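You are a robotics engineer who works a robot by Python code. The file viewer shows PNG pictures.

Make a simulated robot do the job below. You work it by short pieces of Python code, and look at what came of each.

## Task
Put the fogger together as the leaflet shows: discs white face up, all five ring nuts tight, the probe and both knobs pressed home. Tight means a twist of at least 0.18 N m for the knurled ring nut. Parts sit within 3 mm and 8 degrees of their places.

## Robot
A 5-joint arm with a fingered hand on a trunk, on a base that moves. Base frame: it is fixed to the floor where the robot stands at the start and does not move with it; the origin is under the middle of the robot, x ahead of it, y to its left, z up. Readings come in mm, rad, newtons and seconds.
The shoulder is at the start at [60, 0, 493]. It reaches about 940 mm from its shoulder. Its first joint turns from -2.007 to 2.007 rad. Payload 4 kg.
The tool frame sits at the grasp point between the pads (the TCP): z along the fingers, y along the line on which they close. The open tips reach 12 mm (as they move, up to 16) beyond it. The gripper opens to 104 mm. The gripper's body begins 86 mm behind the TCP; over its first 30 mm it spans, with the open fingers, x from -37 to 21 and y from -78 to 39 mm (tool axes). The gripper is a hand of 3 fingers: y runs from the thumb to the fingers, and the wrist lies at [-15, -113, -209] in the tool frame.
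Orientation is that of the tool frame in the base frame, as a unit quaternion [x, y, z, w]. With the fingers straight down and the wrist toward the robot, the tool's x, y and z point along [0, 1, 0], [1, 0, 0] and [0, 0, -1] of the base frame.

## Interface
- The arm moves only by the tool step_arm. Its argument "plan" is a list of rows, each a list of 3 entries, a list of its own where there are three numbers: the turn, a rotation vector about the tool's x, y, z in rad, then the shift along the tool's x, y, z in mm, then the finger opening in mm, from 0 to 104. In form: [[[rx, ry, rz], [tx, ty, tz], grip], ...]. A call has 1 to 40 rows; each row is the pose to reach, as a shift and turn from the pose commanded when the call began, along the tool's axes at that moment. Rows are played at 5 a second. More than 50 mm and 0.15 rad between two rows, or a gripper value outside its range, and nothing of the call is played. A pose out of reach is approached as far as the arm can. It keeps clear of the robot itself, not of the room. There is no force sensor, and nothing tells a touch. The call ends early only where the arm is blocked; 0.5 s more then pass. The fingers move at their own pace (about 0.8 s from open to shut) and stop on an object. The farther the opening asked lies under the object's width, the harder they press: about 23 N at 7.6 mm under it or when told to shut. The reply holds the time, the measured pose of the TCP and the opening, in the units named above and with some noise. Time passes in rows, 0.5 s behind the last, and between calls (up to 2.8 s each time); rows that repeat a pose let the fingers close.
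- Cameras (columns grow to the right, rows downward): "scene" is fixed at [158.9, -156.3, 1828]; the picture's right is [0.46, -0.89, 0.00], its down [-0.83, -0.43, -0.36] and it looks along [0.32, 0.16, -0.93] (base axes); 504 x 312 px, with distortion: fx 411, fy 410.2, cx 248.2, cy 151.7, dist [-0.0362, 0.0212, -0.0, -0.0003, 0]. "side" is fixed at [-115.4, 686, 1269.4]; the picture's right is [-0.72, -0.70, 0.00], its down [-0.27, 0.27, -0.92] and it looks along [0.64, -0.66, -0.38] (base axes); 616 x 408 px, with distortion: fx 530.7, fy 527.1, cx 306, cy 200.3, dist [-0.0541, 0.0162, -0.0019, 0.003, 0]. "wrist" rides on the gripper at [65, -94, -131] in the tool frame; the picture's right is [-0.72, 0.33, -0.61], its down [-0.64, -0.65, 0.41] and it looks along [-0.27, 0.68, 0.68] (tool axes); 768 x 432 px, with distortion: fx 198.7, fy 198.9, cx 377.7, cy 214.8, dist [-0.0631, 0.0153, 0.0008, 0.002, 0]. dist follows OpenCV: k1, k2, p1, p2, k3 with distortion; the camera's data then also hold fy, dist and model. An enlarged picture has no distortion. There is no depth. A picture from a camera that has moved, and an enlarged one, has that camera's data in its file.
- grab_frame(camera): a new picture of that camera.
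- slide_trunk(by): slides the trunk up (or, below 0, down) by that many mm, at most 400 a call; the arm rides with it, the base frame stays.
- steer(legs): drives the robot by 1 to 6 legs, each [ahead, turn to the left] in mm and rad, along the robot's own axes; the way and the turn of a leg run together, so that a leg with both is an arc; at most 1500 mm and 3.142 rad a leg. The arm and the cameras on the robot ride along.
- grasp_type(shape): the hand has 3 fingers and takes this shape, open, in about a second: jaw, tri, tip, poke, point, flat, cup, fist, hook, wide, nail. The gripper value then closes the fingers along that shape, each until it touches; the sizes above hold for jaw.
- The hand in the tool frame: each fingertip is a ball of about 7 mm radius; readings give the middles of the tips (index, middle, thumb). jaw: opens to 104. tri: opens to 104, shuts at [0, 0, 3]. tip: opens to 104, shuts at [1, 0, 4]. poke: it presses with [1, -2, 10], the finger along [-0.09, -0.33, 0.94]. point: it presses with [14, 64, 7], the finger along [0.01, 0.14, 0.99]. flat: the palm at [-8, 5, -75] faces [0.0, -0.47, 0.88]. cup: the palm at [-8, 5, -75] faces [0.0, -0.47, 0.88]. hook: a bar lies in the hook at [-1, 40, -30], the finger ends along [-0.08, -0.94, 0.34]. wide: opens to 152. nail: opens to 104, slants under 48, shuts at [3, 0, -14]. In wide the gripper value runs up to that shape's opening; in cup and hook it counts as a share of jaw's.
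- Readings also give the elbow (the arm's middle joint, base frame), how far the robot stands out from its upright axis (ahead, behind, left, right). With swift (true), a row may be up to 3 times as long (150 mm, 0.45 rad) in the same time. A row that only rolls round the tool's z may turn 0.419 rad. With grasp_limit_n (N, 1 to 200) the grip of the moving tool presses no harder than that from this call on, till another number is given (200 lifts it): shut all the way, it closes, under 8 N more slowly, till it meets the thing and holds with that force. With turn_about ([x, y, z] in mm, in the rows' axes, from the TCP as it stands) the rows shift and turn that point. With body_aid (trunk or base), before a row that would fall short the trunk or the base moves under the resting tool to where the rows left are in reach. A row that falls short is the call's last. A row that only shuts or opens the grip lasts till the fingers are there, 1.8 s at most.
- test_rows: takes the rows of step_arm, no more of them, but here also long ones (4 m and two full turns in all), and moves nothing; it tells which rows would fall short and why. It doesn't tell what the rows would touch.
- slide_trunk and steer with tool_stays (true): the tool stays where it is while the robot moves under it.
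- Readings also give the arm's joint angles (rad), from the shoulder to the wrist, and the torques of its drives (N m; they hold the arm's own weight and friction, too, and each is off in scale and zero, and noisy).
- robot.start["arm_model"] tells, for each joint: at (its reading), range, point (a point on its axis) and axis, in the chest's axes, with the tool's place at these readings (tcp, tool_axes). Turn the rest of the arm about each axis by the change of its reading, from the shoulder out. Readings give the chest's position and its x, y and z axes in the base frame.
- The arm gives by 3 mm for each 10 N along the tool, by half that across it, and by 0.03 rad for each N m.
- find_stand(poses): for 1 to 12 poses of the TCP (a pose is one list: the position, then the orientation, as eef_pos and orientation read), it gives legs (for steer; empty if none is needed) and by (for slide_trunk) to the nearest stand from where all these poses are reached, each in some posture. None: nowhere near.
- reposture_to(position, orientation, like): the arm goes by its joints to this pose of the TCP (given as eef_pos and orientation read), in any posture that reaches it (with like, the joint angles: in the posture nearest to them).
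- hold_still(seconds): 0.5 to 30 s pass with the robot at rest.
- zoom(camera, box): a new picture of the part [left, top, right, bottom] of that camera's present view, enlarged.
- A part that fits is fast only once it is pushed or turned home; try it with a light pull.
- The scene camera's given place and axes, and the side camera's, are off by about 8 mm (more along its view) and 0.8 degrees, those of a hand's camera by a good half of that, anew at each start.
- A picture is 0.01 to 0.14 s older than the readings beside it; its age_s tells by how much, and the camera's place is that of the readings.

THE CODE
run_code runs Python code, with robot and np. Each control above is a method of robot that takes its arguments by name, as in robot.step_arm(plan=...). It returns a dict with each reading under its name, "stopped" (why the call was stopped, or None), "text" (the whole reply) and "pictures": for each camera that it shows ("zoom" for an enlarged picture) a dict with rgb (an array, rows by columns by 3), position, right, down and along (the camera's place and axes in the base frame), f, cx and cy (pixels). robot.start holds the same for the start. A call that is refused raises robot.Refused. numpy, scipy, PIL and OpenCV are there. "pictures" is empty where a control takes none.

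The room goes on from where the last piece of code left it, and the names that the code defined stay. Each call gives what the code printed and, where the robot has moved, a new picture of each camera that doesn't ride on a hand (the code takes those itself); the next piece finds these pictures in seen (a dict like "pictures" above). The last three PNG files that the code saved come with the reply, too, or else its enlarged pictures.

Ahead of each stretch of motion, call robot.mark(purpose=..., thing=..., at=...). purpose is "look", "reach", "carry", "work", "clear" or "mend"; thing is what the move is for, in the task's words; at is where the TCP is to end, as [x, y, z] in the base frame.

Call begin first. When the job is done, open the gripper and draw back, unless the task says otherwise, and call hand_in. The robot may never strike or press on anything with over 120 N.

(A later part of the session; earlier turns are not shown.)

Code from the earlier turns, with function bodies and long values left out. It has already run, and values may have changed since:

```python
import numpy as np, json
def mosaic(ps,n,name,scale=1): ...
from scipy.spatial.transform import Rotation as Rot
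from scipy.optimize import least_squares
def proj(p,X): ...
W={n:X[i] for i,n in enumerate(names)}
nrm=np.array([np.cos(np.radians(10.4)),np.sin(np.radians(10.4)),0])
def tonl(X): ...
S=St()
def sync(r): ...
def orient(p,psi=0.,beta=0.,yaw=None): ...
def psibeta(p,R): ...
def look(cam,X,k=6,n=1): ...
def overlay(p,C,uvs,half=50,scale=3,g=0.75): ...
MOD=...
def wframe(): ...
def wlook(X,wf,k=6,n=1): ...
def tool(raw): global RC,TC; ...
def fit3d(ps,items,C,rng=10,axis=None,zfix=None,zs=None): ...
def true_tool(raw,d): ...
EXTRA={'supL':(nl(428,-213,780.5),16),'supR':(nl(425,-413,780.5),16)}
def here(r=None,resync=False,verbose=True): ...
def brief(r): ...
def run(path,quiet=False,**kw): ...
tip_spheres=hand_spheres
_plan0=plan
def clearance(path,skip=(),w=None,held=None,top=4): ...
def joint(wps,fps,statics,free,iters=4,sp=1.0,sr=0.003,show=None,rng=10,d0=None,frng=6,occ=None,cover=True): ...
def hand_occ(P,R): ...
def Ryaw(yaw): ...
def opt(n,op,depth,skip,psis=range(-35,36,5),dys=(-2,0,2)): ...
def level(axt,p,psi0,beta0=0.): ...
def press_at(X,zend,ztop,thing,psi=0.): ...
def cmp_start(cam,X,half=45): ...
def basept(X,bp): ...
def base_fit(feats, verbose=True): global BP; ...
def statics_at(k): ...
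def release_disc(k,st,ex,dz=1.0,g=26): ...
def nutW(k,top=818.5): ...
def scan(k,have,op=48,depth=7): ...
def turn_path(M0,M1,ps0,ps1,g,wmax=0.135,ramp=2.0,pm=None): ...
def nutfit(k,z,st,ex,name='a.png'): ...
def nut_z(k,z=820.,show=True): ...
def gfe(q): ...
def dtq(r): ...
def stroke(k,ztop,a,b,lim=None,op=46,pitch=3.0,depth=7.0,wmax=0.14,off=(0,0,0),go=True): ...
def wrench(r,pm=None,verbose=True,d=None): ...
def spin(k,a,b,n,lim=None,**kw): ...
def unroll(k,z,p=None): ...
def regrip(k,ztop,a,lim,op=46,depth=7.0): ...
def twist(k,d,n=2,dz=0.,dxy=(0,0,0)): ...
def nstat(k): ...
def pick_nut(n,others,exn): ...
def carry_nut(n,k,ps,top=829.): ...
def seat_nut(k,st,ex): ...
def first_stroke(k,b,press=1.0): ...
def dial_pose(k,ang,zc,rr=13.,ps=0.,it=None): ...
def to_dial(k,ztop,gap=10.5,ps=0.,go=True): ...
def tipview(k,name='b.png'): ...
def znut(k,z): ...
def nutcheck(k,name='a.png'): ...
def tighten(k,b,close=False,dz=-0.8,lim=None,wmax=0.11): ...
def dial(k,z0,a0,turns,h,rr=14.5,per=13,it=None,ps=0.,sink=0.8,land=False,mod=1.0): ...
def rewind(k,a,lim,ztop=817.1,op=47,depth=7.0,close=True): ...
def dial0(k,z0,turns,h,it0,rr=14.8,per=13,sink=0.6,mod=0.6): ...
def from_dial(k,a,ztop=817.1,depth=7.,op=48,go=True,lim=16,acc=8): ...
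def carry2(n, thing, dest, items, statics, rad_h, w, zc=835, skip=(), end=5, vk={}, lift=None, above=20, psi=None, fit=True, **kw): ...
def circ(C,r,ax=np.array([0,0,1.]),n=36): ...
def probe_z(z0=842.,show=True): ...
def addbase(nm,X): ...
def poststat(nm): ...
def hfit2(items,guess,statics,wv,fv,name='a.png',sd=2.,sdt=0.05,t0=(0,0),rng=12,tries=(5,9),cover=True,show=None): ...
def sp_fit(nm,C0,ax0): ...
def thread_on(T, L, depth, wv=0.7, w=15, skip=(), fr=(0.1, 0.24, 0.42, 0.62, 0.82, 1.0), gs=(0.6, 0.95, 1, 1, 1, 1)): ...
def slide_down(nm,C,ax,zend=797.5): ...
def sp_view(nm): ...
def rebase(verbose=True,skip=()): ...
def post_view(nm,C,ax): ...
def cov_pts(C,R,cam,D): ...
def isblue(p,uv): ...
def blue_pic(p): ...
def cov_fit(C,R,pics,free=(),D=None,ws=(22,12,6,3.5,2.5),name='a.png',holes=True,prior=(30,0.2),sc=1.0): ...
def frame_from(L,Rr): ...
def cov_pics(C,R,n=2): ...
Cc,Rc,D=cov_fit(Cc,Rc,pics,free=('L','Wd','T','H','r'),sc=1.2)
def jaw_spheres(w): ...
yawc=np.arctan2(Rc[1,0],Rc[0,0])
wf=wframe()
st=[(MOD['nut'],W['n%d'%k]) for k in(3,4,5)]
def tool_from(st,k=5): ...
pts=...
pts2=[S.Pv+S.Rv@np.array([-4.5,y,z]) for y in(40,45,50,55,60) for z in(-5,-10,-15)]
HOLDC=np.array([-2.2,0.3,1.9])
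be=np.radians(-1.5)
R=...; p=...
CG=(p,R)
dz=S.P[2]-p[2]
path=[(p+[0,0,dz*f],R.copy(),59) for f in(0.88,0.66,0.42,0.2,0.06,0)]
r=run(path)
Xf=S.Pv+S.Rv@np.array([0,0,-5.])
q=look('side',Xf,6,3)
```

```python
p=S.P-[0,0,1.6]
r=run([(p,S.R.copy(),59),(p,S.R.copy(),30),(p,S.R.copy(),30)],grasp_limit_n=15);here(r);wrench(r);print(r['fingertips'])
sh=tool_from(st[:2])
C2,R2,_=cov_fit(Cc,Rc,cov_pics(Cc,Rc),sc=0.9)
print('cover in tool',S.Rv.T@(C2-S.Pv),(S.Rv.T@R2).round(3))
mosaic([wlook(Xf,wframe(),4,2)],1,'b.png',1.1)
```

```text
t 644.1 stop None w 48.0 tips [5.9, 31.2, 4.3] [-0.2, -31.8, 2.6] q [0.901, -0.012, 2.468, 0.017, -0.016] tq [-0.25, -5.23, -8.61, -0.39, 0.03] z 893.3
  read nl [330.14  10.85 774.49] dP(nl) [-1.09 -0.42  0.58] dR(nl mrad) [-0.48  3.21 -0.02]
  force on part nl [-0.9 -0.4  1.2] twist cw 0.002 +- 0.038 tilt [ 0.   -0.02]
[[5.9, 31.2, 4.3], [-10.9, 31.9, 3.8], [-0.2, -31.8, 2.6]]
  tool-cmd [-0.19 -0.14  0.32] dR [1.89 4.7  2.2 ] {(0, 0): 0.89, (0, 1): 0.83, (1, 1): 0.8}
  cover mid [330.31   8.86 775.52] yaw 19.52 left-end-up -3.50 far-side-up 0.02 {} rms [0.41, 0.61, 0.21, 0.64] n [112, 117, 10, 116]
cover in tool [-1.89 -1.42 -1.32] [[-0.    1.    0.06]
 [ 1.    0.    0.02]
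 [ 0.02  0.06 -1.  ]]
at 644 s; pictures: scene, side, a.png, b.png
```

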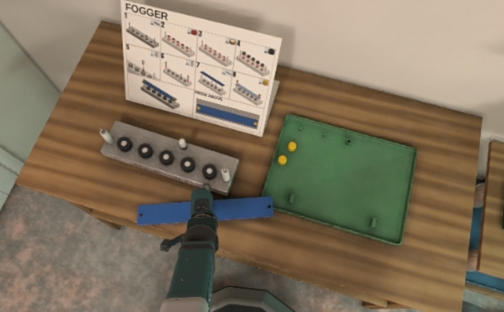

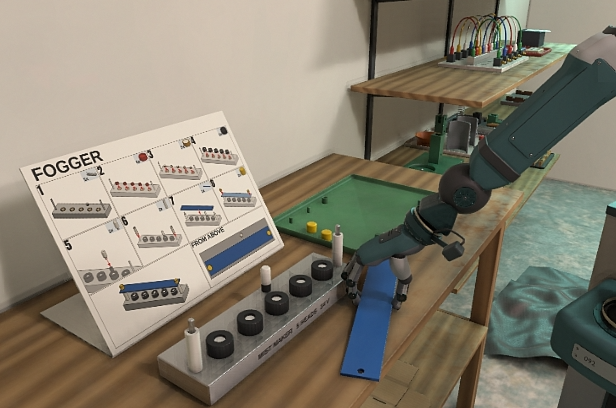

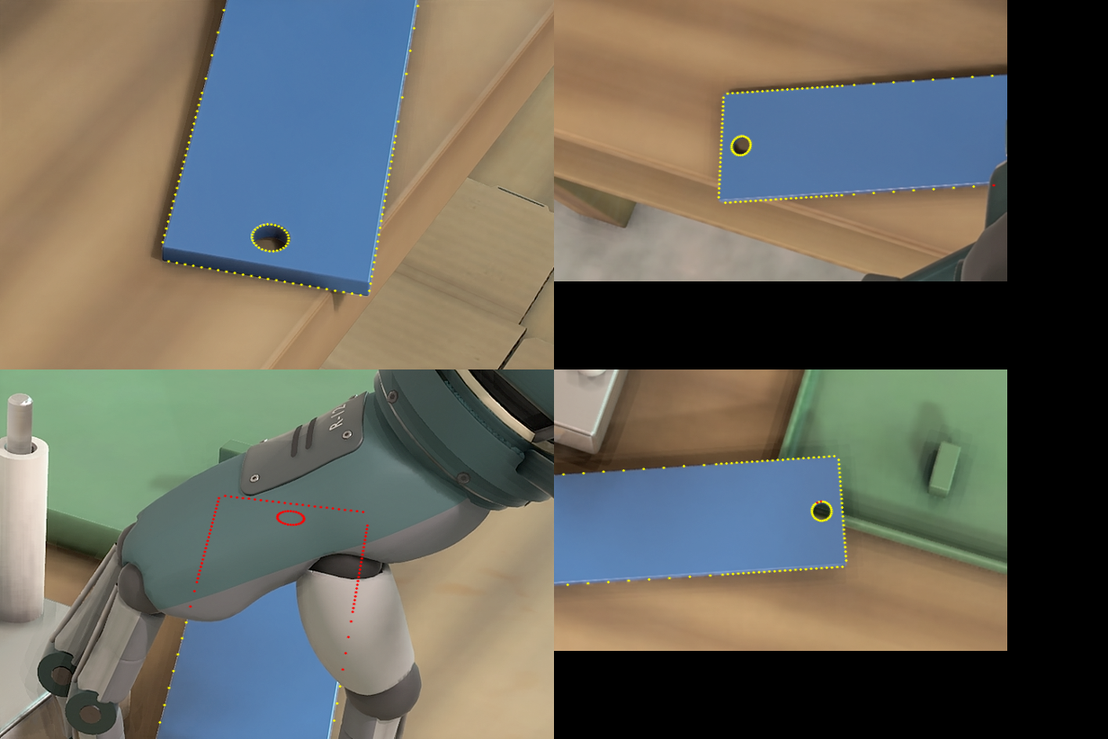

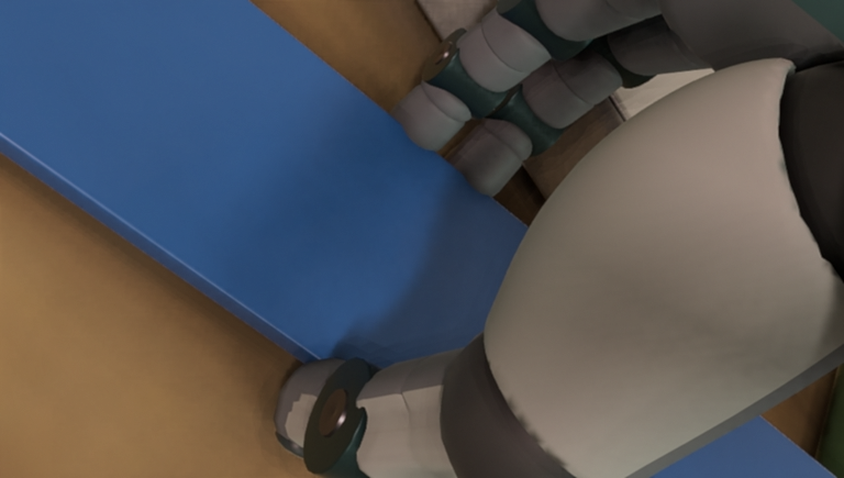

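```python
dest=np.r_[0.5*(W['postL']+W['postR'])[:2],861.]
robot.mark(purpose='carry',thing='cover',at=dest.tolist())
hc=S.Rv.T@(C2-S.Pv);hR=S.Rv.T@R2
P0=S.P.copy();dz=906-P0[2]
fr=(0.015,0.06,0.14,0.26,0.41,0.57,0.72,0.85,0.94,0.985,1.0)
r=run([(P0+[0,0,dz*f],S.R.copy(),30) for f in fr]);here(r);print(r['fingertips'])
sh=tool_from(st[:2])
Cg,Rg=S.Pv+S.Rv@hc,S.Rv@hR
C2,R2,_=cov_fit(Cg,Rg,cov_pics(Cg,Rg),sc=1.0)
print('cover in tool',S.Rv.T@(C2-S.Pv),(S.Rv.T@R2).round(3))
mosaic([wlook(S.Pv,wframe(),4,2)],1,'b.png',1.1)
```

```text
t 646.8 stop None w 47.4 tips [5.9, 31.2, 4.3] [0.4, -33.2, 3.5] q [0.901, -0.257, 2.264, 0.466, -0.016] tq [-0.33, -4.0, -11.51, -0.51, 0.05] z 893.3
  read nl [331.33  10.29 908.98] dP(nl) [ 0.1  -0.98  2.98] dR(nl mrad) [-3.7   4.14 -1.3 ]
[[5.9, 31.2, 4.3], [-10.8, 30.8, 4.5], [0.4, -33.2, 3.5]]
  tool-cmd [0.43 0.1  1.43] dR [-0.98  4.33 -0.57] {(0, 0): 0.83, (0, 1): 0.64, (1, 0): 0.82, (1, 1): 0.52}
  cover mid [330.86   8.77 905.51] yaw 20.00 left-end-up -3.17 far-side-up -0.08 {} rms [0.56, 0.46, 0.45, 0.59] n [114, 116, 59, 115]
cover in tool [-2.16 -1.67  1.91] [[ 0.01  1.    0.05]
 [ 1.   -0.01  0.02]
 [ 0.02  0.05 -1.  ]]
at 647 s; pictures: scene, side, a.png, b.png
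```

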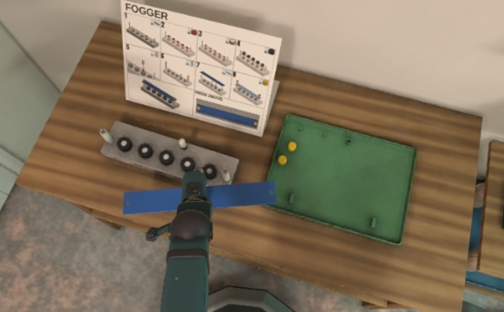

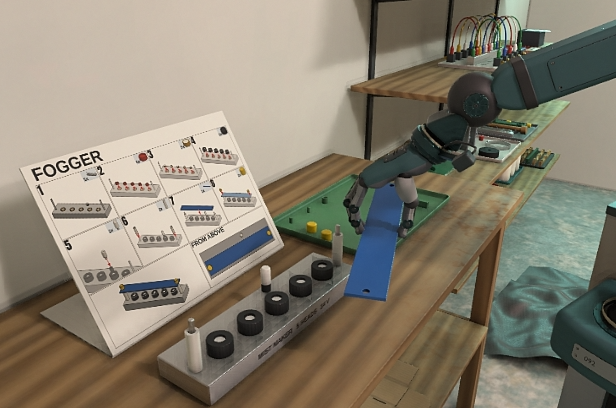

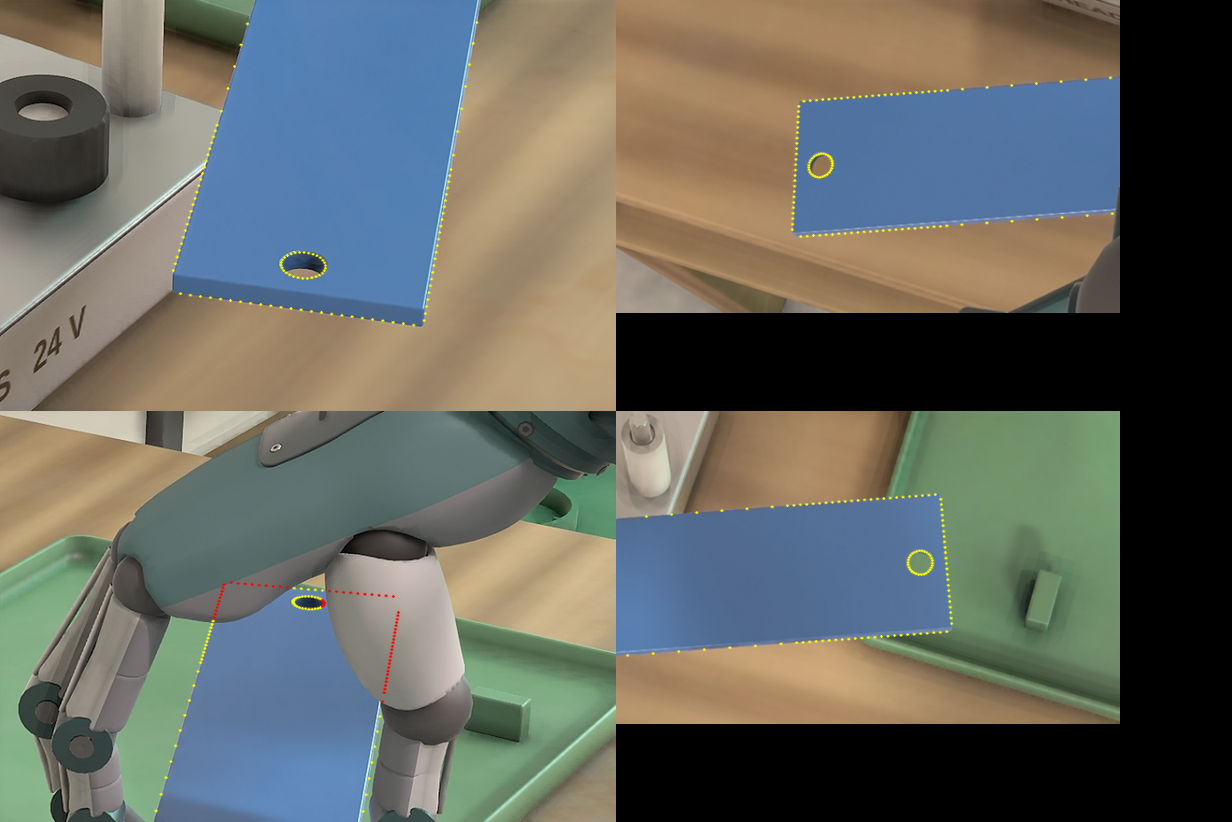

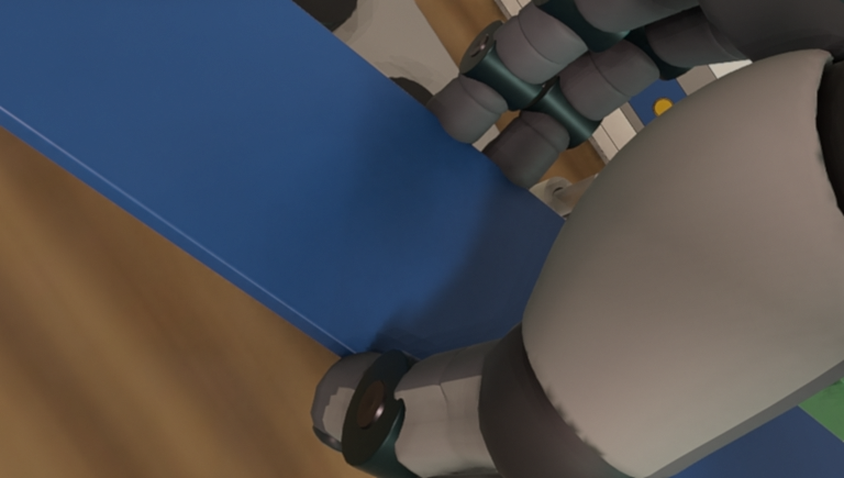

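```python
import glob,os
def cov_inhand(hc,hR,name='a.png'):
    wf=wframe();Pr,Rr=tool(wf['raw']);C0,R0=Pr+Rr@hc,Rr@hR
    ps_=[wlook(C0+y*R0[:,1],wf,k,2) for y,k in((20,4),(100,3),(165,3.5),(-130,6))]
    c,r_,_=cov_fit(C0,R0,ps_,name=name,sc=0.9,ws=(14,8,5,3,2.5));print('  in tool by the wrist camera',Rr.T@(c-Pr),(Rr.T@r_).round(3).tolist());return Rr.T@(c-Pr),Rr.T@r_
hc=S.Rv.T@(C2-S.Pv);hR=S.Rv.T@R2
w1=cov_inhand(hc,hR)
C3,R3,_=cov_fit(C2,R2,cov_pics(C2,R2),name=None)
fs=sorted(glob.glob('*_zoom.png'),key=os.path.getmtime);print(len(fs),fs[-5:],os.getcwd())
```

```text
cover mid [331.47   6.39 908.55] yaw 20.02 left-end-up -3.19 far-side-up 0.02 {} rms [0.14, 0.6, 0.45, 0.52] n [15, 79, 97, 90]
  in tool by the wrist camera [-2.73 -1.35  1.32] [[0.009, 0.999, 0.044], [1.0, -0.01, 0.02], [0.021, 0.044, -0.999]]
  cover mid [330.89   8.73 905.47] yaw 20.00 left-end-up -3.19 far-side-up -0.05 {} rms [0.59, 0.42, 0.45, 0.55] n [113, 116, 61, 115]
0 [] /workdir/runs/start0
at 647 s; pictures: a.png
```

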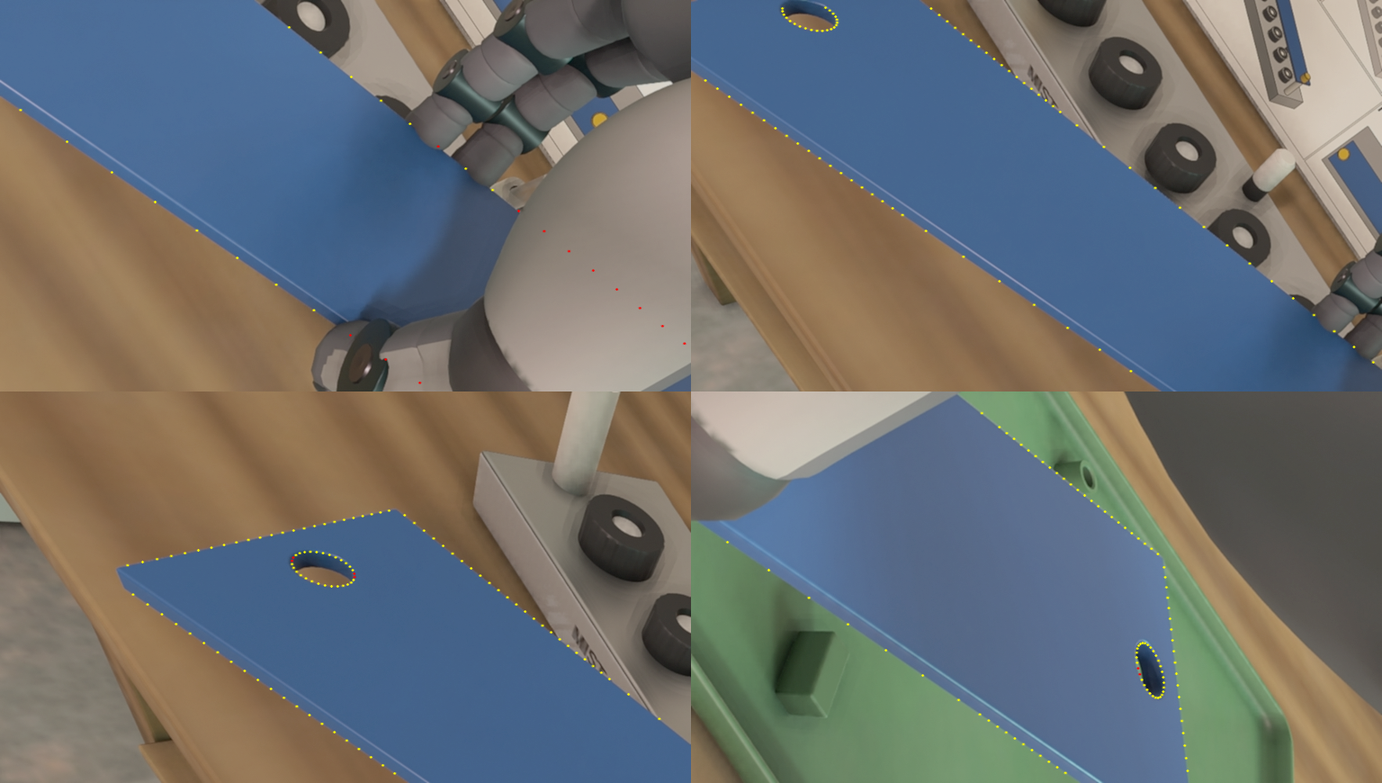

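```python
hc=0.5*(hc+w1[0]);hR=Rot.from_matrix([hR,S.Rv.T@R3,w1[1]]).mean().as_matrix()
dRt=S.R.T@S.Rv   # true tool in the commanded one
Cd,Rd=frame_from(W['postL'],W['postR'])
def cov_target(Cm,hc_,hR_,Rd=Rd):
    # tool pose with the cover's middle at Cm, its yaw as Rd's and level across
    def pose(v):
        p=Cm.copy()
        for i in range(3): R=orient(p,v[0],v[1]);p=Cm-R@hc_
        return p,orient(p,v[0],v[1])
    def f(v):
        Rw=pose(v)[1]@hR_;return [Rw[:,1]@Rd[:,0],Rw[2,0]]
    v=least_squares(f,[0,0]).x;p,R=pose(v);return p,R,v,np.degrees(np.arcsin((R@hR_)[2,1]))
cx,cy,hd=S.r['robot x, y, heading'];keep=S.sh.copy();off=Rot.from_rotvec([0,0,-hd]).as_matrix()@(np.r_[keep[:2],0]-[cx,cy,0]);print(off)
for turn in(0.18,):
  for L in(250,260,270,280):
    c=np.array([cx,cy])+L/turn*np.array([np.sin(hd+turn)-np.sin(hd),np.cos(hd)-np.cos(hd+turn)]);Rh=Rot.from_rotvec([0,0,hd+turn]).as_matrix()
    S.sh=np.r_[c,keep[2]]+Rh@off
    p,R,v,tl=cov_target(np.r_[Cd[:2],880],dRt@hc,dRt@hR)
    az=[np.degrees(hd+turn-np.arctan2(*(W[k]-S.sh)[[1,0]])) for k in('knob1','knob2')]
    T=lambda X:np.r_[c,0]+Rh@Rot.from_rotvec([0,0,-hd]).as_matrix()@(X-[cx,cy,0])
    print(turn,L,'centre',tonl(np.r_[c,0]),'shoulder',tonl(S.sh),'psi,beta',np.degrees(v).round(2),'left end up',round(tl,2),'joint1 at knobs',np.round(az,1),'cover ends',tonl(T(C3+180*R3[:,1])).round(),tonl(T(C3-180*R3[:,1])).round())
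S.sh=keep
```

```text
[60.03 -0.05  0.  ]
0.18 250 centre [-6.55 51.76  0.  ] shoulder [  2.9  111.04 893.29] psi,beta [-5.23 -1.48] left end up 1.51 joint1 at knobs [106.9 107.6] cover ends [259. 474. 895.] [441. 164. 915.]
0.18 260 centre [-4.11 61.44  0.  ] shoulder [  5.35 120.72 893.29] psi,beta [-4.05 -1.49] left end up 0.58 joint1 at knobs [107.8 108.5] cover ends [262. 484. 895.] [443. 173. 915.]
0.18 270 centre [-1.66 71.12  0.  ] shoulder [  7.79 130.41 893.29] psi,beta [-2.86 -1.5 ] left end up -0.35 joint1 at knobs [108.7 109.5] cover ends [264. 493. 895.] [446. 183. 915.]
0.18 280 centre [ 0.78 80.8   0.  ] shoulder [ 10.24 140.09 893.29] psi,beta [-1.65 -1.51] left end up -1.3 joint1 at knobs [109.5 110.4] cover ends [267. 503. 895.] [448. 193. 915.]
at 647 s; pictures: none, as the robot has not moved
```

```python
Pb,Rb=S.P.copy(),S.R.copy();x0=np.array(S.r['robot x, y, heading'])
r=robot.steer(legs=[[266,0.18]]);print(r['stopped']);brief(r);print(r['robot x, y, heading'],r['fingertips'],r['stands out'])
sync(r);here(r)
print('shoulder',tonl(S.sh),'heading',np.degrees(S.head-np.arctan2(nrm[1],nrm[0])))
st=[(MOD['nut'],W['n%d'%k]) for k in(1,2,3)]
Cg,Rg=S.Pa+S.Ra@hc,S.Ra@hR
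C2,R2,_=cov_fit(Cg,Rg,cov_pics(Cg,Rg),sc=0.9)
w1=cov_inhand(hc,hR,name='b.png')
```

```text
None
t 648.9 stop None w 47.4 tips [5.9, 31.2, 4.3] [0.4, -33.2, 3.5] q [0.901, -0.255, 2.264, 0.466, -0.017] tq [-0.26, -3.96, -11.22, -0.6, 0.05] z 893.1
[-12.9, 62.8, 1.591] [[5.9, 31.2, 4.3], [-10.8, 30.8, 4.5], [0.4, -33.2, 3.5]] [370.0, 286.0, 326.0, 372.0]
  read nl [354.94 336.12 907.49] dP(nl) [-0.28 -0.08 -0.11] dR(nl mrad) [2.25 0.11 0.47]
shoulder [  8.39 126.15 893.08] heading 80.76890551816213
  cover mid [354.64 333.51 906.89] yaw 30.37 left-end-up -3.27 far-side-up 0.37 {} rms [0.71, 0.34, 0.24, 0.4] n [18, 77, 7, 113]
  cover mid [354.86 333.07 906.03] yaw 30.47 left-end-up -3.08 far-side-up -0.03 {} rms [0.23, 0.4, 0.62, 0.56] n [15, 75, 100, 88]
  in tool by the wrist camera [-2.67 -1.34  1.35] [[0.01, 0.999, 0.043], [1.0, -0.01, 0.022], [0.023, 0.043, -0.999]]
at 649 s; pictures: scene, side, a.png, b.png
```

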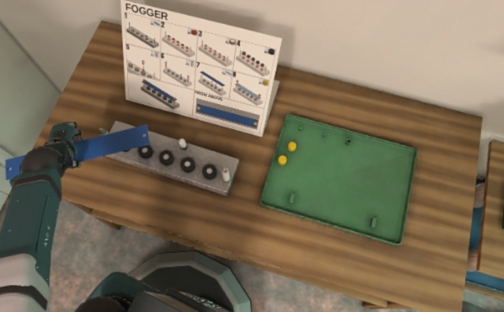

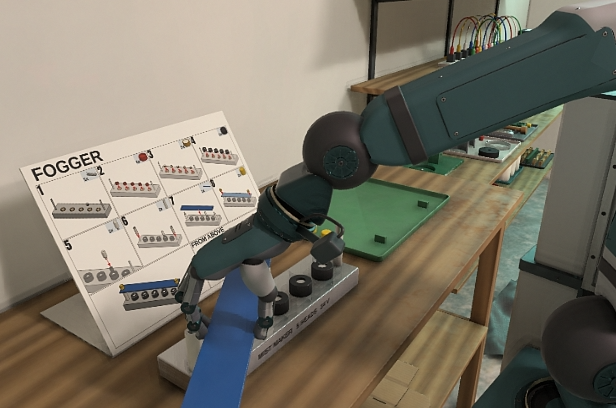

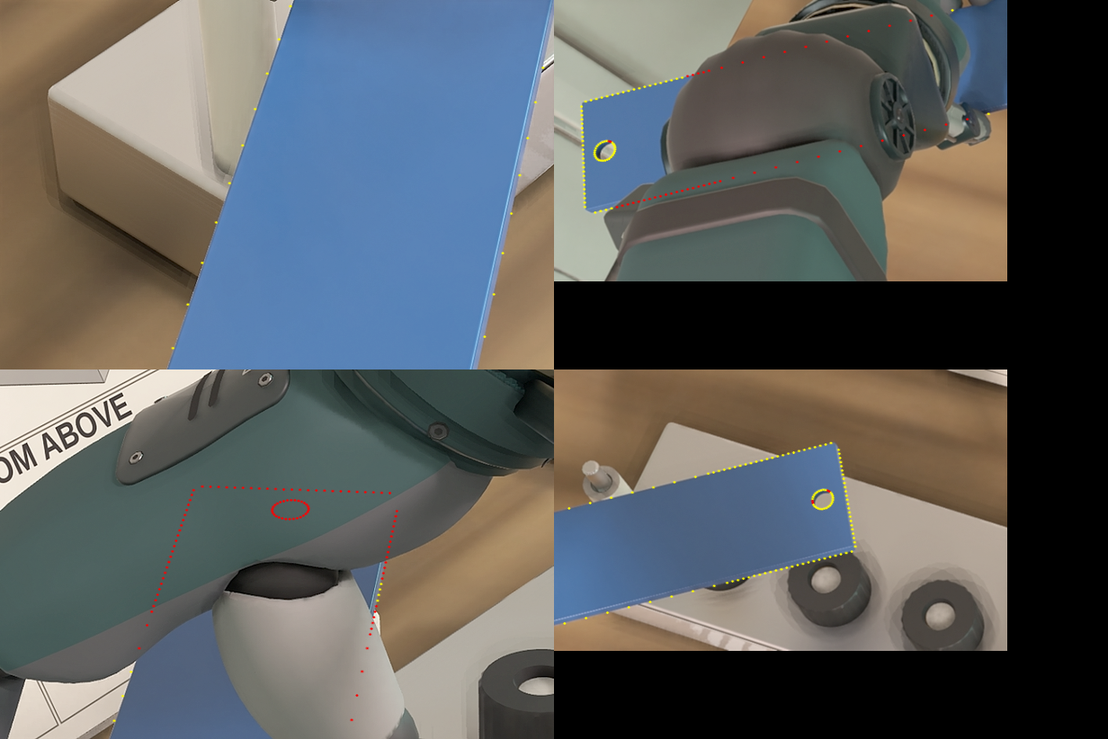

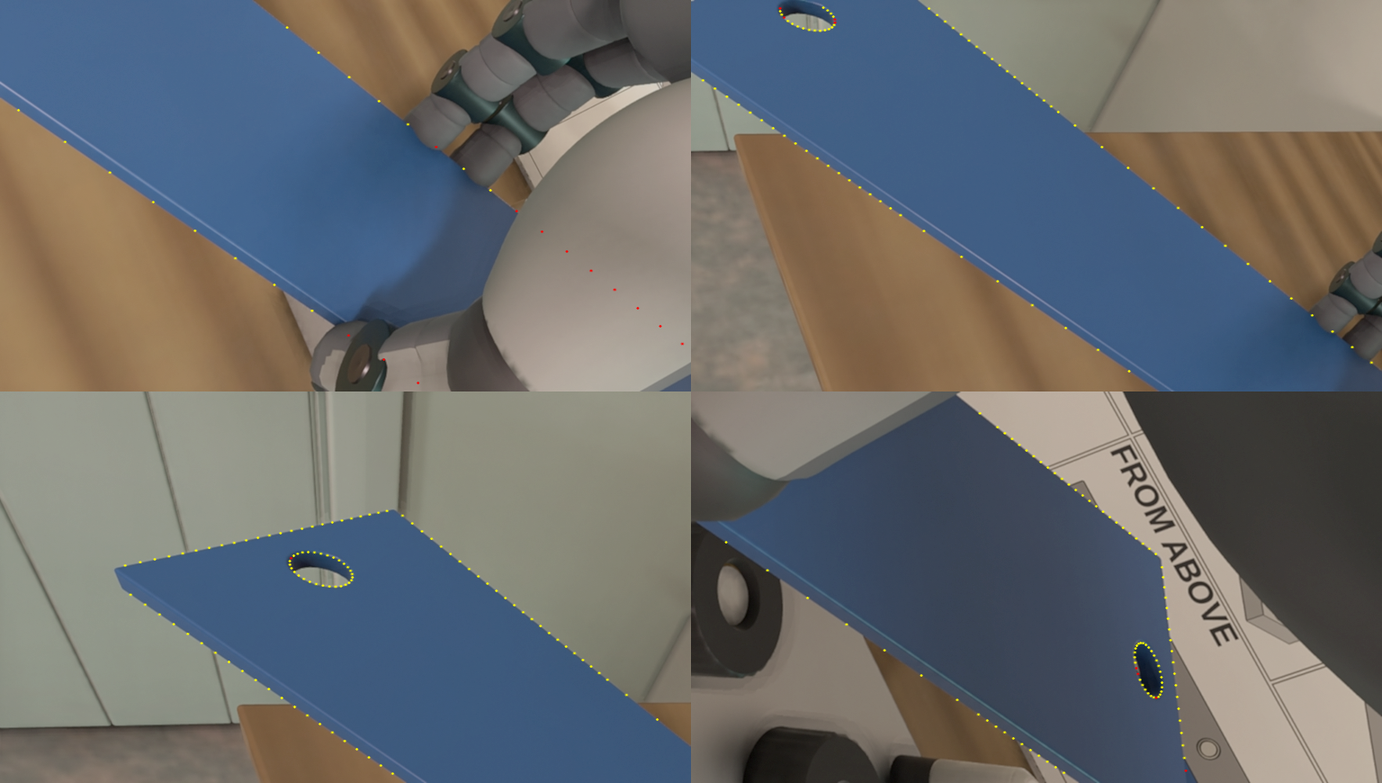

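```python
hc,hR=w1
S.psi,S.beta=psibeta(S.P,S.R)
p,R,v,tl=cov_target(np.r_[Cd[:2],886.],hc,hR);print(tonl(p),np.degrees(v),tl)
robot.mark(purpose='carry',thing='cover',at=(p-[0,0,25]).tolist())
ab=p.copy();ab[2]=905
path=_plan0([(ab,v[0],v[1],30),(p,v[0],v[1],30)],acc=7,rad=18,wmax=0.09);path=[(a,b,30) for a,b,_ in path]
for a,b,_ in path:
    c,r_=a+b@hc,b@hR;print(tonl(c).round(1),'ends z',(c+np.outer([180,-180],r_[:,1]))[:,2].round(1)-4.3)
clearance(path,('floor',),w=48)
r=run(path);here(r);S.psi,S.beta=v
def cov_state(hc,hR,show=True):
    Cg,Rg=S.Pa+S.Ra@hc,S.Ra@hR
    C2,R2,_=cov_fit(Cg,Rg,cov_pics(Cg,Rg,3),sc=1.1,name='a.png' if show else None)
    for s,nm in((1,'postL'),(-1,'postR')): print('  hole bottom from',nm,tonl(C2+s*170*R2[:,1]-4.3*R2[:,2]-W[nm]))
    return C2,R2
C2,R2=cov_state(hc,hR)
```

```text
[433.8  150.58 887.5 ] [-3.49 -1.26] 0.22123865657365208
[356.4 331.  906.2] ends z [892.  911.8]
[359.1 324.3 906.1] ends z [892.3 911.3]
[363.8 313.1 906. ] ends z [892.8 910.5]
[370.2 297.6 905.7] ends z [893.5 909.4]
[378.4 277.6 905.4] ends z [894.3 908. ]
[388.6 253.2 905.1] ends z [895.4 906.2]
[400.2 225.3 904.7] ends z [896.6 904.1]
[410.6 200.2 904.3] ends z [897.6 902.3]
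[419.4 179.1 904. ] ends z [898.5 900.8]
[426.4 162.3 903.7] ends z [899.2 899.5]
[431.5 150.2 899.2] ends z [895.4 894.3]
[432.4 148.  889.4] ends z [885.8 884.5]
[432.4 148.  886. ] ends z [882.4 881. ]
  clearance [('postL', (37.7, 'index', 4)), ('probe', (40.1, 'middle', 12)), ('sp3', (48.1, 'index', 4)), ('n3', (59.0, 'thumb', 12))]
t 651.7 stop None w 47.4 tips [6.0, 30.3, 4.1] [0.4, -33.2, 3.5] q [1.393, -0.169, 2.251, 0.393, 0.077] tq [-0.09, -4.63, -11.03, -0.62, 0.02] z 893.1
  read nl [433.4  151.29 886.38] dP(nl) [-0.4   0.7  -1.12] dR(nl mrad) [-0.21  2.54 -1.01]
  cover mid [432.32 148.83 885.07] yaw -1.91 left-end-up 0.16 far-side-up 0.43 {} rms [0.45, 0.53, 0.52, 0.67] n [110, 108, 113, 114]
  hole bottom from postL [-0.24  0.9   6.63]
  hole bottom from postR [0.19 0.69 5.68]
at 652 s; pictures: scene, side, a.png
```

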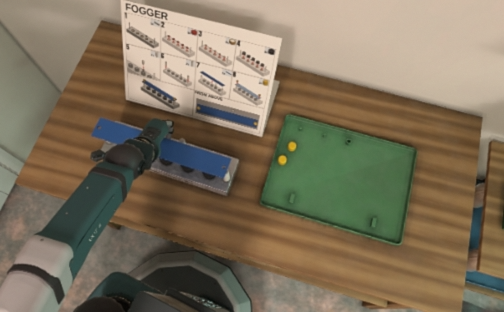

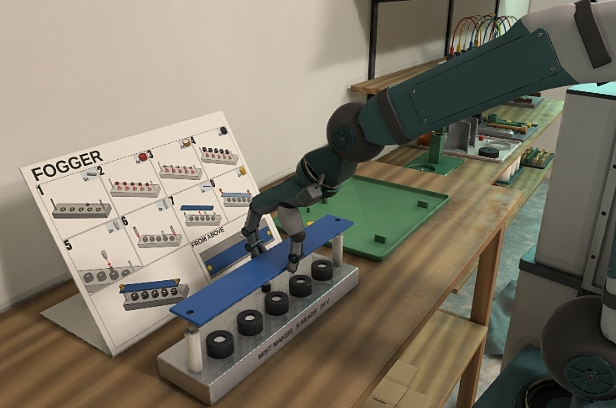

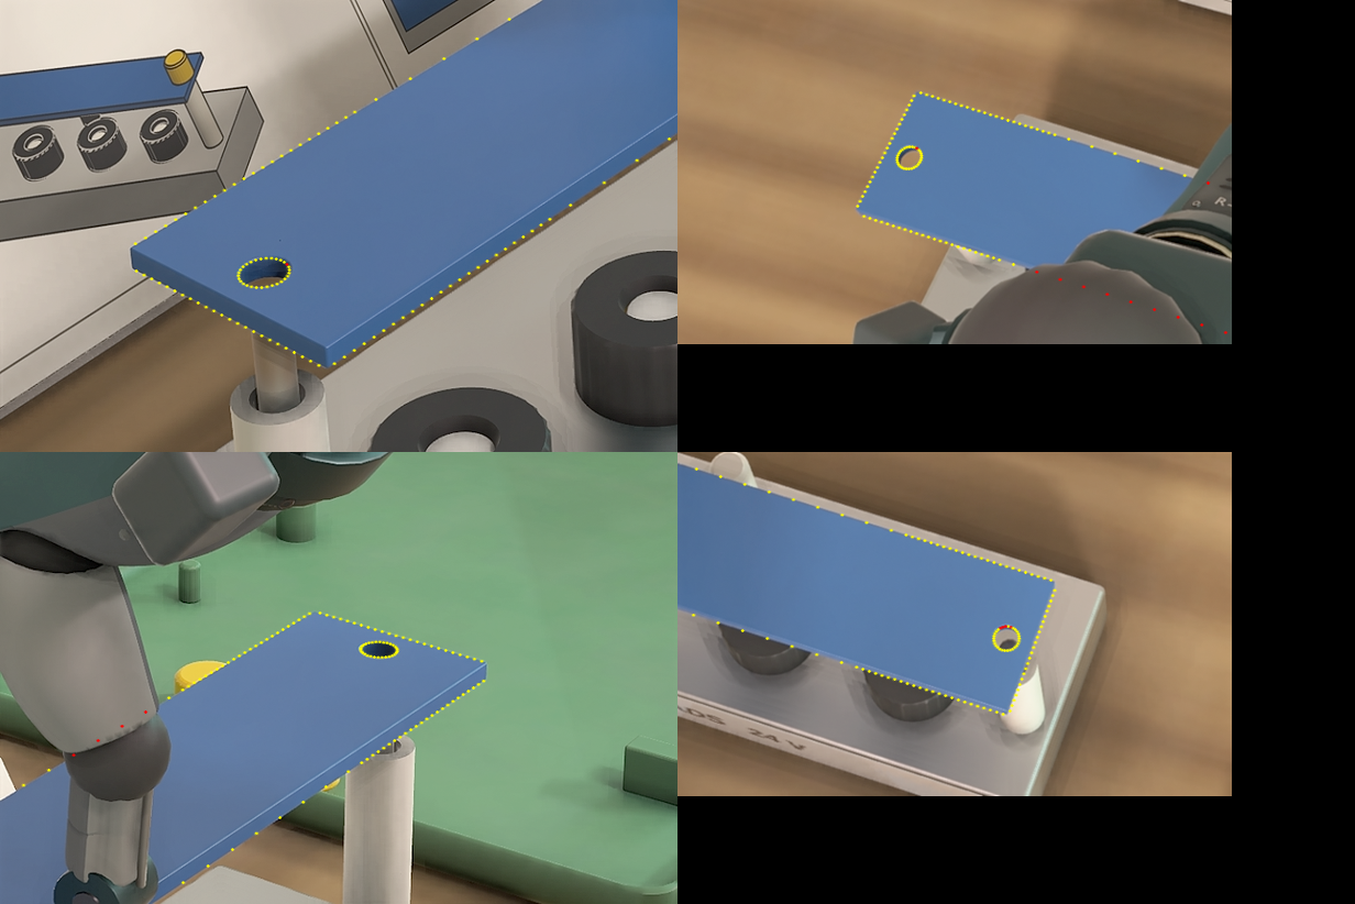

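```python
P0=S.P.copy();e=np.r_[(Cd-C2)[:2],0]*0.75;R1=Rot.from_rotvec([0,0,-0.001]).as_matrix()@S.R
path=[(P0+e*g-[0,0,d],R1,30) for d,g in((1.2,0.7),(3.2,1),(5.6,1),(8,1),(10.2,1),(11.5,1))]
r=run(path);here(r);wrench(r);print(r['fingertips'])
C2,R2=cov_state(hc,hR)
```

```text
t 653.1 stop None w 47.4 tips [6.0, 30.3, 4.1] [0.4, -33.2, 3.5] q [1.393, -0.155, 2.272, 0.356, 0.075] tq [-0.3, -4.75, -10.74, -0.61, 0.03] z 893.1
  read nl [433.84 150.31 875.49] dP(nl) [-0.01  0.31 -0.52] dR(nl mrad) [-1.68  1.39  0.85]
  force on part nl [-0.   0.1  1.2] twist cw -0.018 +- 0.038 tilt [-0. -0.]
[[6.0, 30.3, 4.1], [-10.8, 30.8, 4.5], [0.4, -33.2, 3.5]]
  cover mid [432.25 148.12 873.85] yaw -1.87 left-end-up 0.14 far-side-up 0.56 {} rms [0.54, 0.71, 0.81, 0.65] n [106, 105, 111, 104]
  hole bottom from postL [-0.43  0.2  -4.64]
  hole bottom from postR [ 0.25 -0.03 -5.49]
at 653 s; pictures: scene, side, a.png
```

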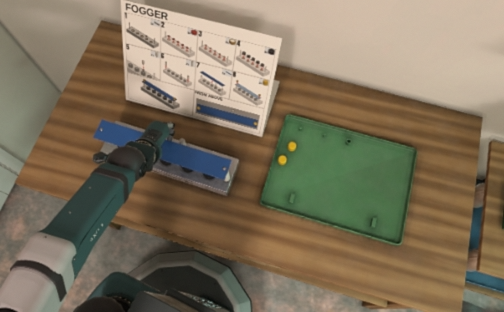

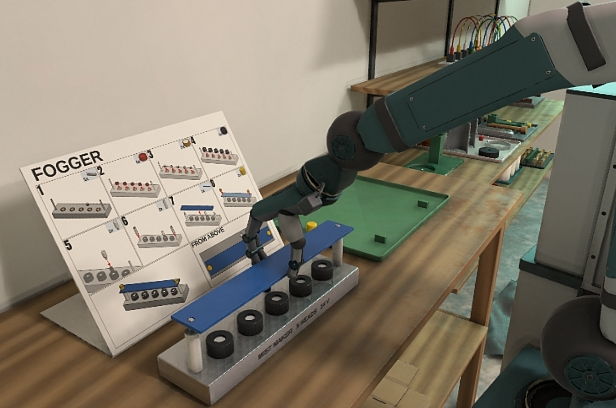

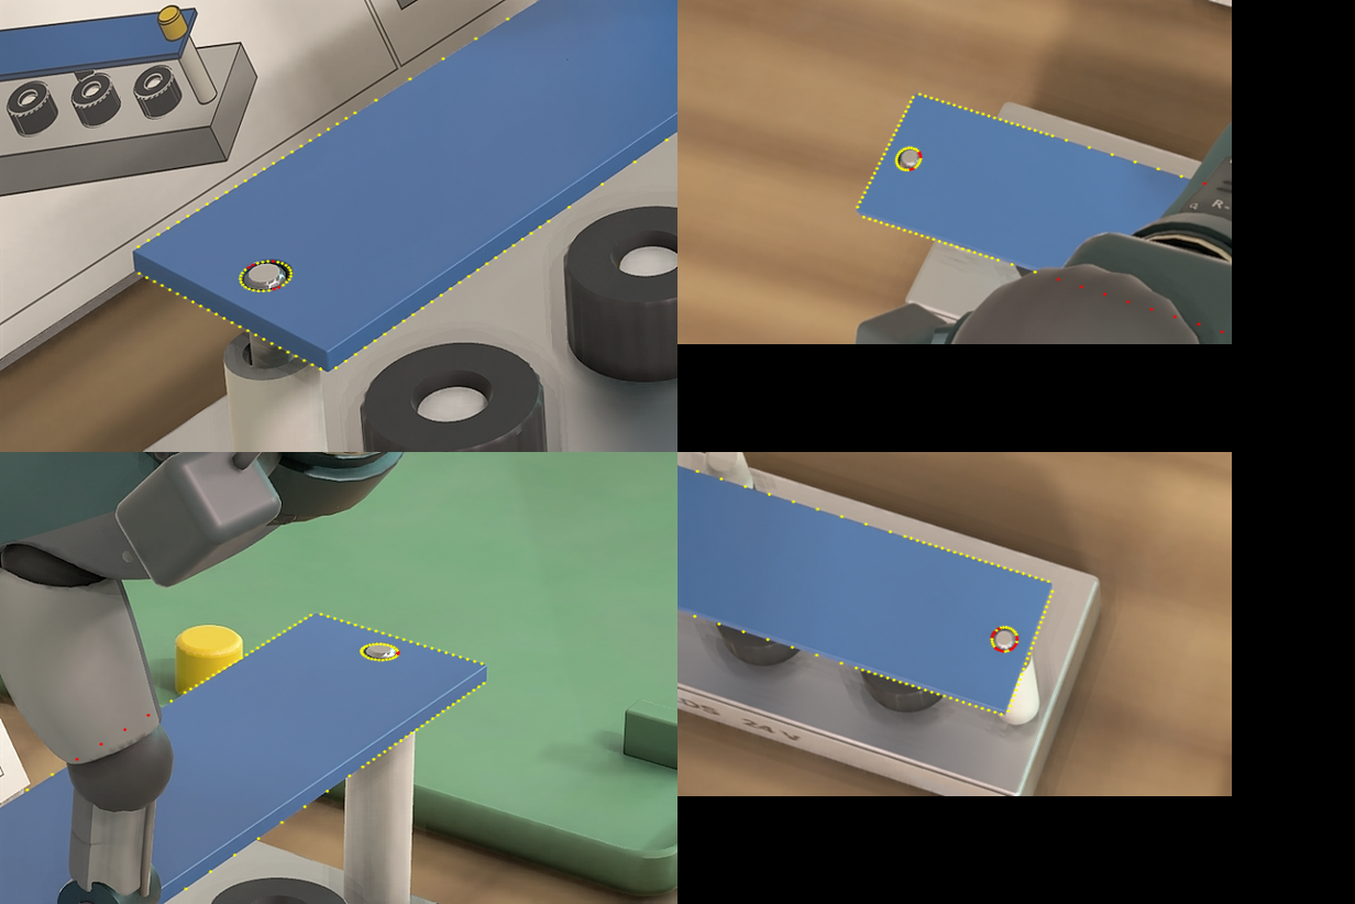

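```python
P0=S.P.copy();dz=C2[2]-860.4
path=[(P0-[0,0,dz*f],S.R.copy(),30) for f in(0.15,0.42,0.7,0.9,1)]
r=run(path);here(r);wrench(r)
C2,R2=cov_state(hc,hR)
```

```text
t 654.4 stop None w 47.1 tips [6.7, 30.3, 4.0] [-0.9, -33.7, 2.8] q [1.395, -0.136, 2.295, 0.314, 0.075] tq [0.27, -3.89, -9.21, -0.52, 0.0] z 893.1
  read nl [433.86 149.76 863.3 ] dP(nl) [ 0.02 -0.24  0.75] dR(nl mrad) [-1.27 -0.32 -0.7 ]
  force on part nl [ 0.9 -1.1 -1.7] twist cw 0.026 +- 0.038 tilt [0.   0.03]
  cover mid [432.45 147.42 861.35] yaw -1.79 left-end-up -0.02 far-side-up 0.15 {} rms [0.55, 0.59, 0.48, 0.64] n [102, 100, 106, 110]
  hole bottom from postL [ -0.49  -0.51 -17.63]
  hole bottom from postR [  0.66  -0.75 -17.49]
at 654 s; pictures: scene, side, a.png
```

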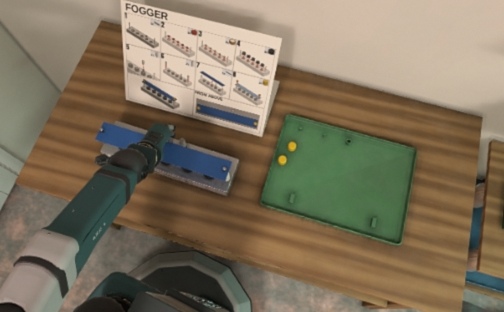

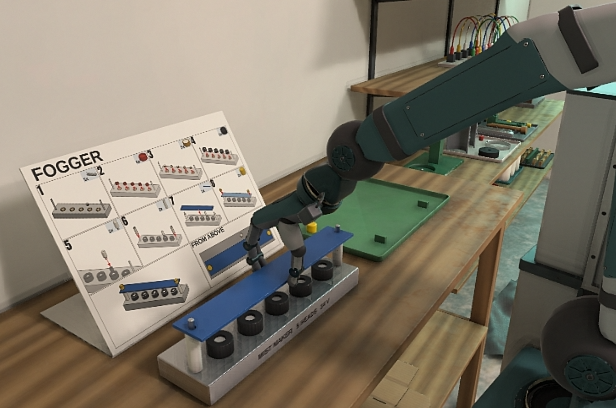

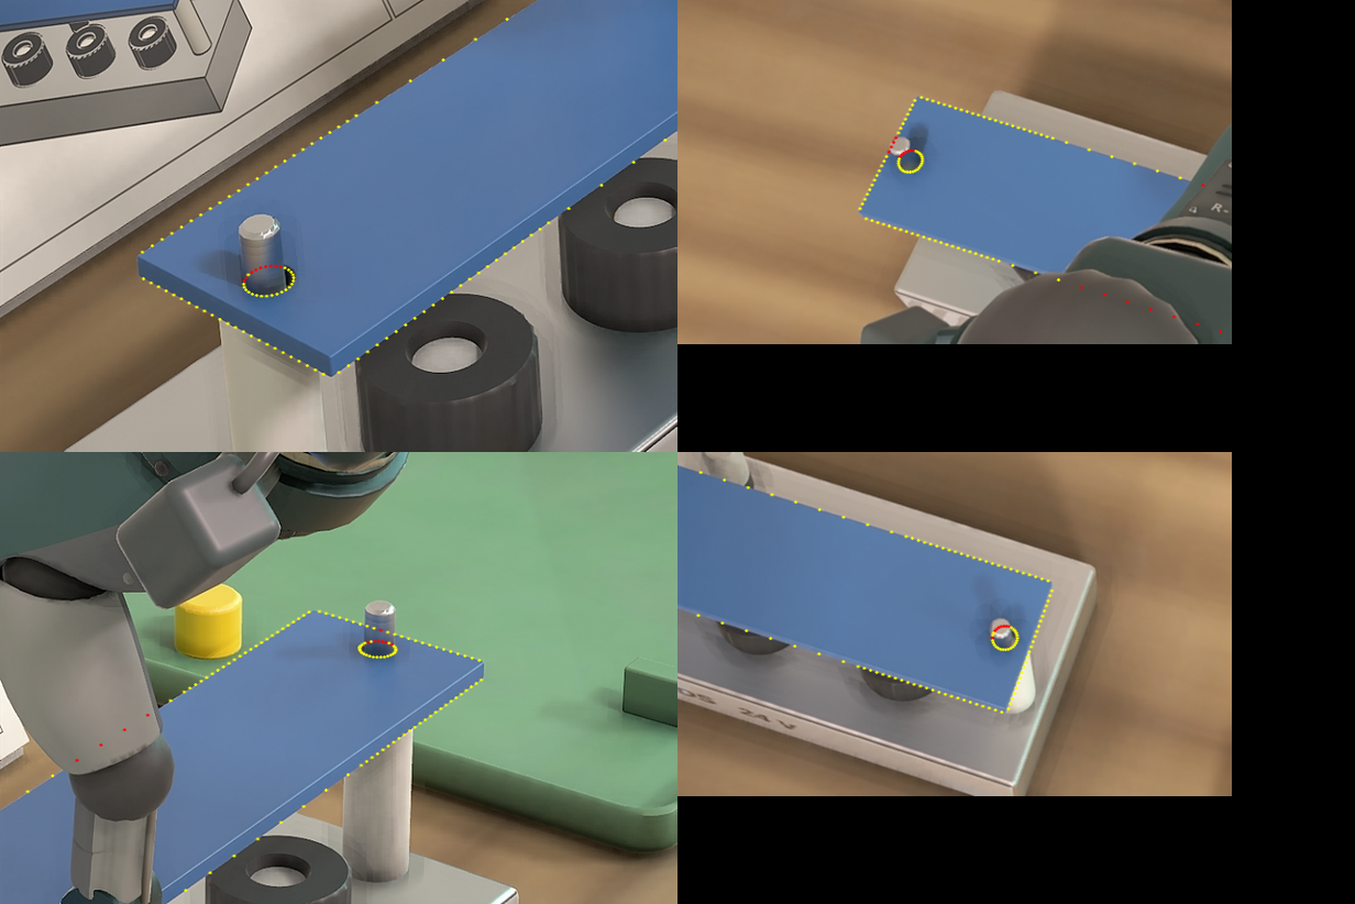

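```python
Cc,Rc=C2.copy(),R2.copy()
for i,y in enumerate(np.linspace(-153,153,11)): EXTRA['cover%d'%i]=(Cc+y*Rc[:,1],27.5)
for i,(x,y) in enumerate([(x,y) for y in(-172,172) for x in(-19,0,19)]): EXTRA['coverE%d'%i]=(Cc+y*Rc[:,1]+x*Rc[:,0],9)
for n in('knob1','knob2'):
    X,q,e,obs=fit3d([look('side',W[n],6,2),look('scene',W[n],6,2)],MOD['knob'],W[n],8);print(n,tonl(W[n]),tonl(X),q,e)
hand_spheres=tip_spheres
opt('knob1',34,6.5,[],psis=range(-10,41,10),dys=(2,));opt('knob2',34,6.5,['knob1'],psis=range(-10,41,10),dys=(2,));opt('knob2',34,6.5,[],psis=range(-10,41,10),dys=(2,))
hand_spheres=jaw_spheres
mosaic([look('side',W['knob2'],6,2),look('scene',W['knob2'],6,2)],2,'a.png',1.3)
```

```text
knob1 [ 573.02 -166.22  782.01] [ 573.61 -166.16  781.83] [0.72, 1.0] 0.35772101749606533
knob2 [ 526.18 -150.75  782.01] [ 527.46 -150.16  784.02] [0.09, 1.0] 4.65285526495677
knob1 -10:5.2/2(knob2 t) 0:3.6/2(knob2 t) 10:2.7/2(knob2 t) 20:2.6/2(knob2 t) 30:2.9/2(knob2 t) 40:-4.6/2(coverE2 c)
knob2 -10:-0.5/2(rim c) 0:2.8/2(rim c) 10:6.5/2(rim c) 20:1.7/2(postR c) 30:-15.4/2(postR c) 40:-15.9/2(coverE0 c)
knob2 -10:-0.5/2(rim i) 0:0.0/2(knob1 i) 10:-1.2/2(knob1 i) 20:1.7/2(postR c) 30:-15.4/2(postR c) 40:-15.9/2(coverE0 c)
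at 654 s; pictures: a.png
```

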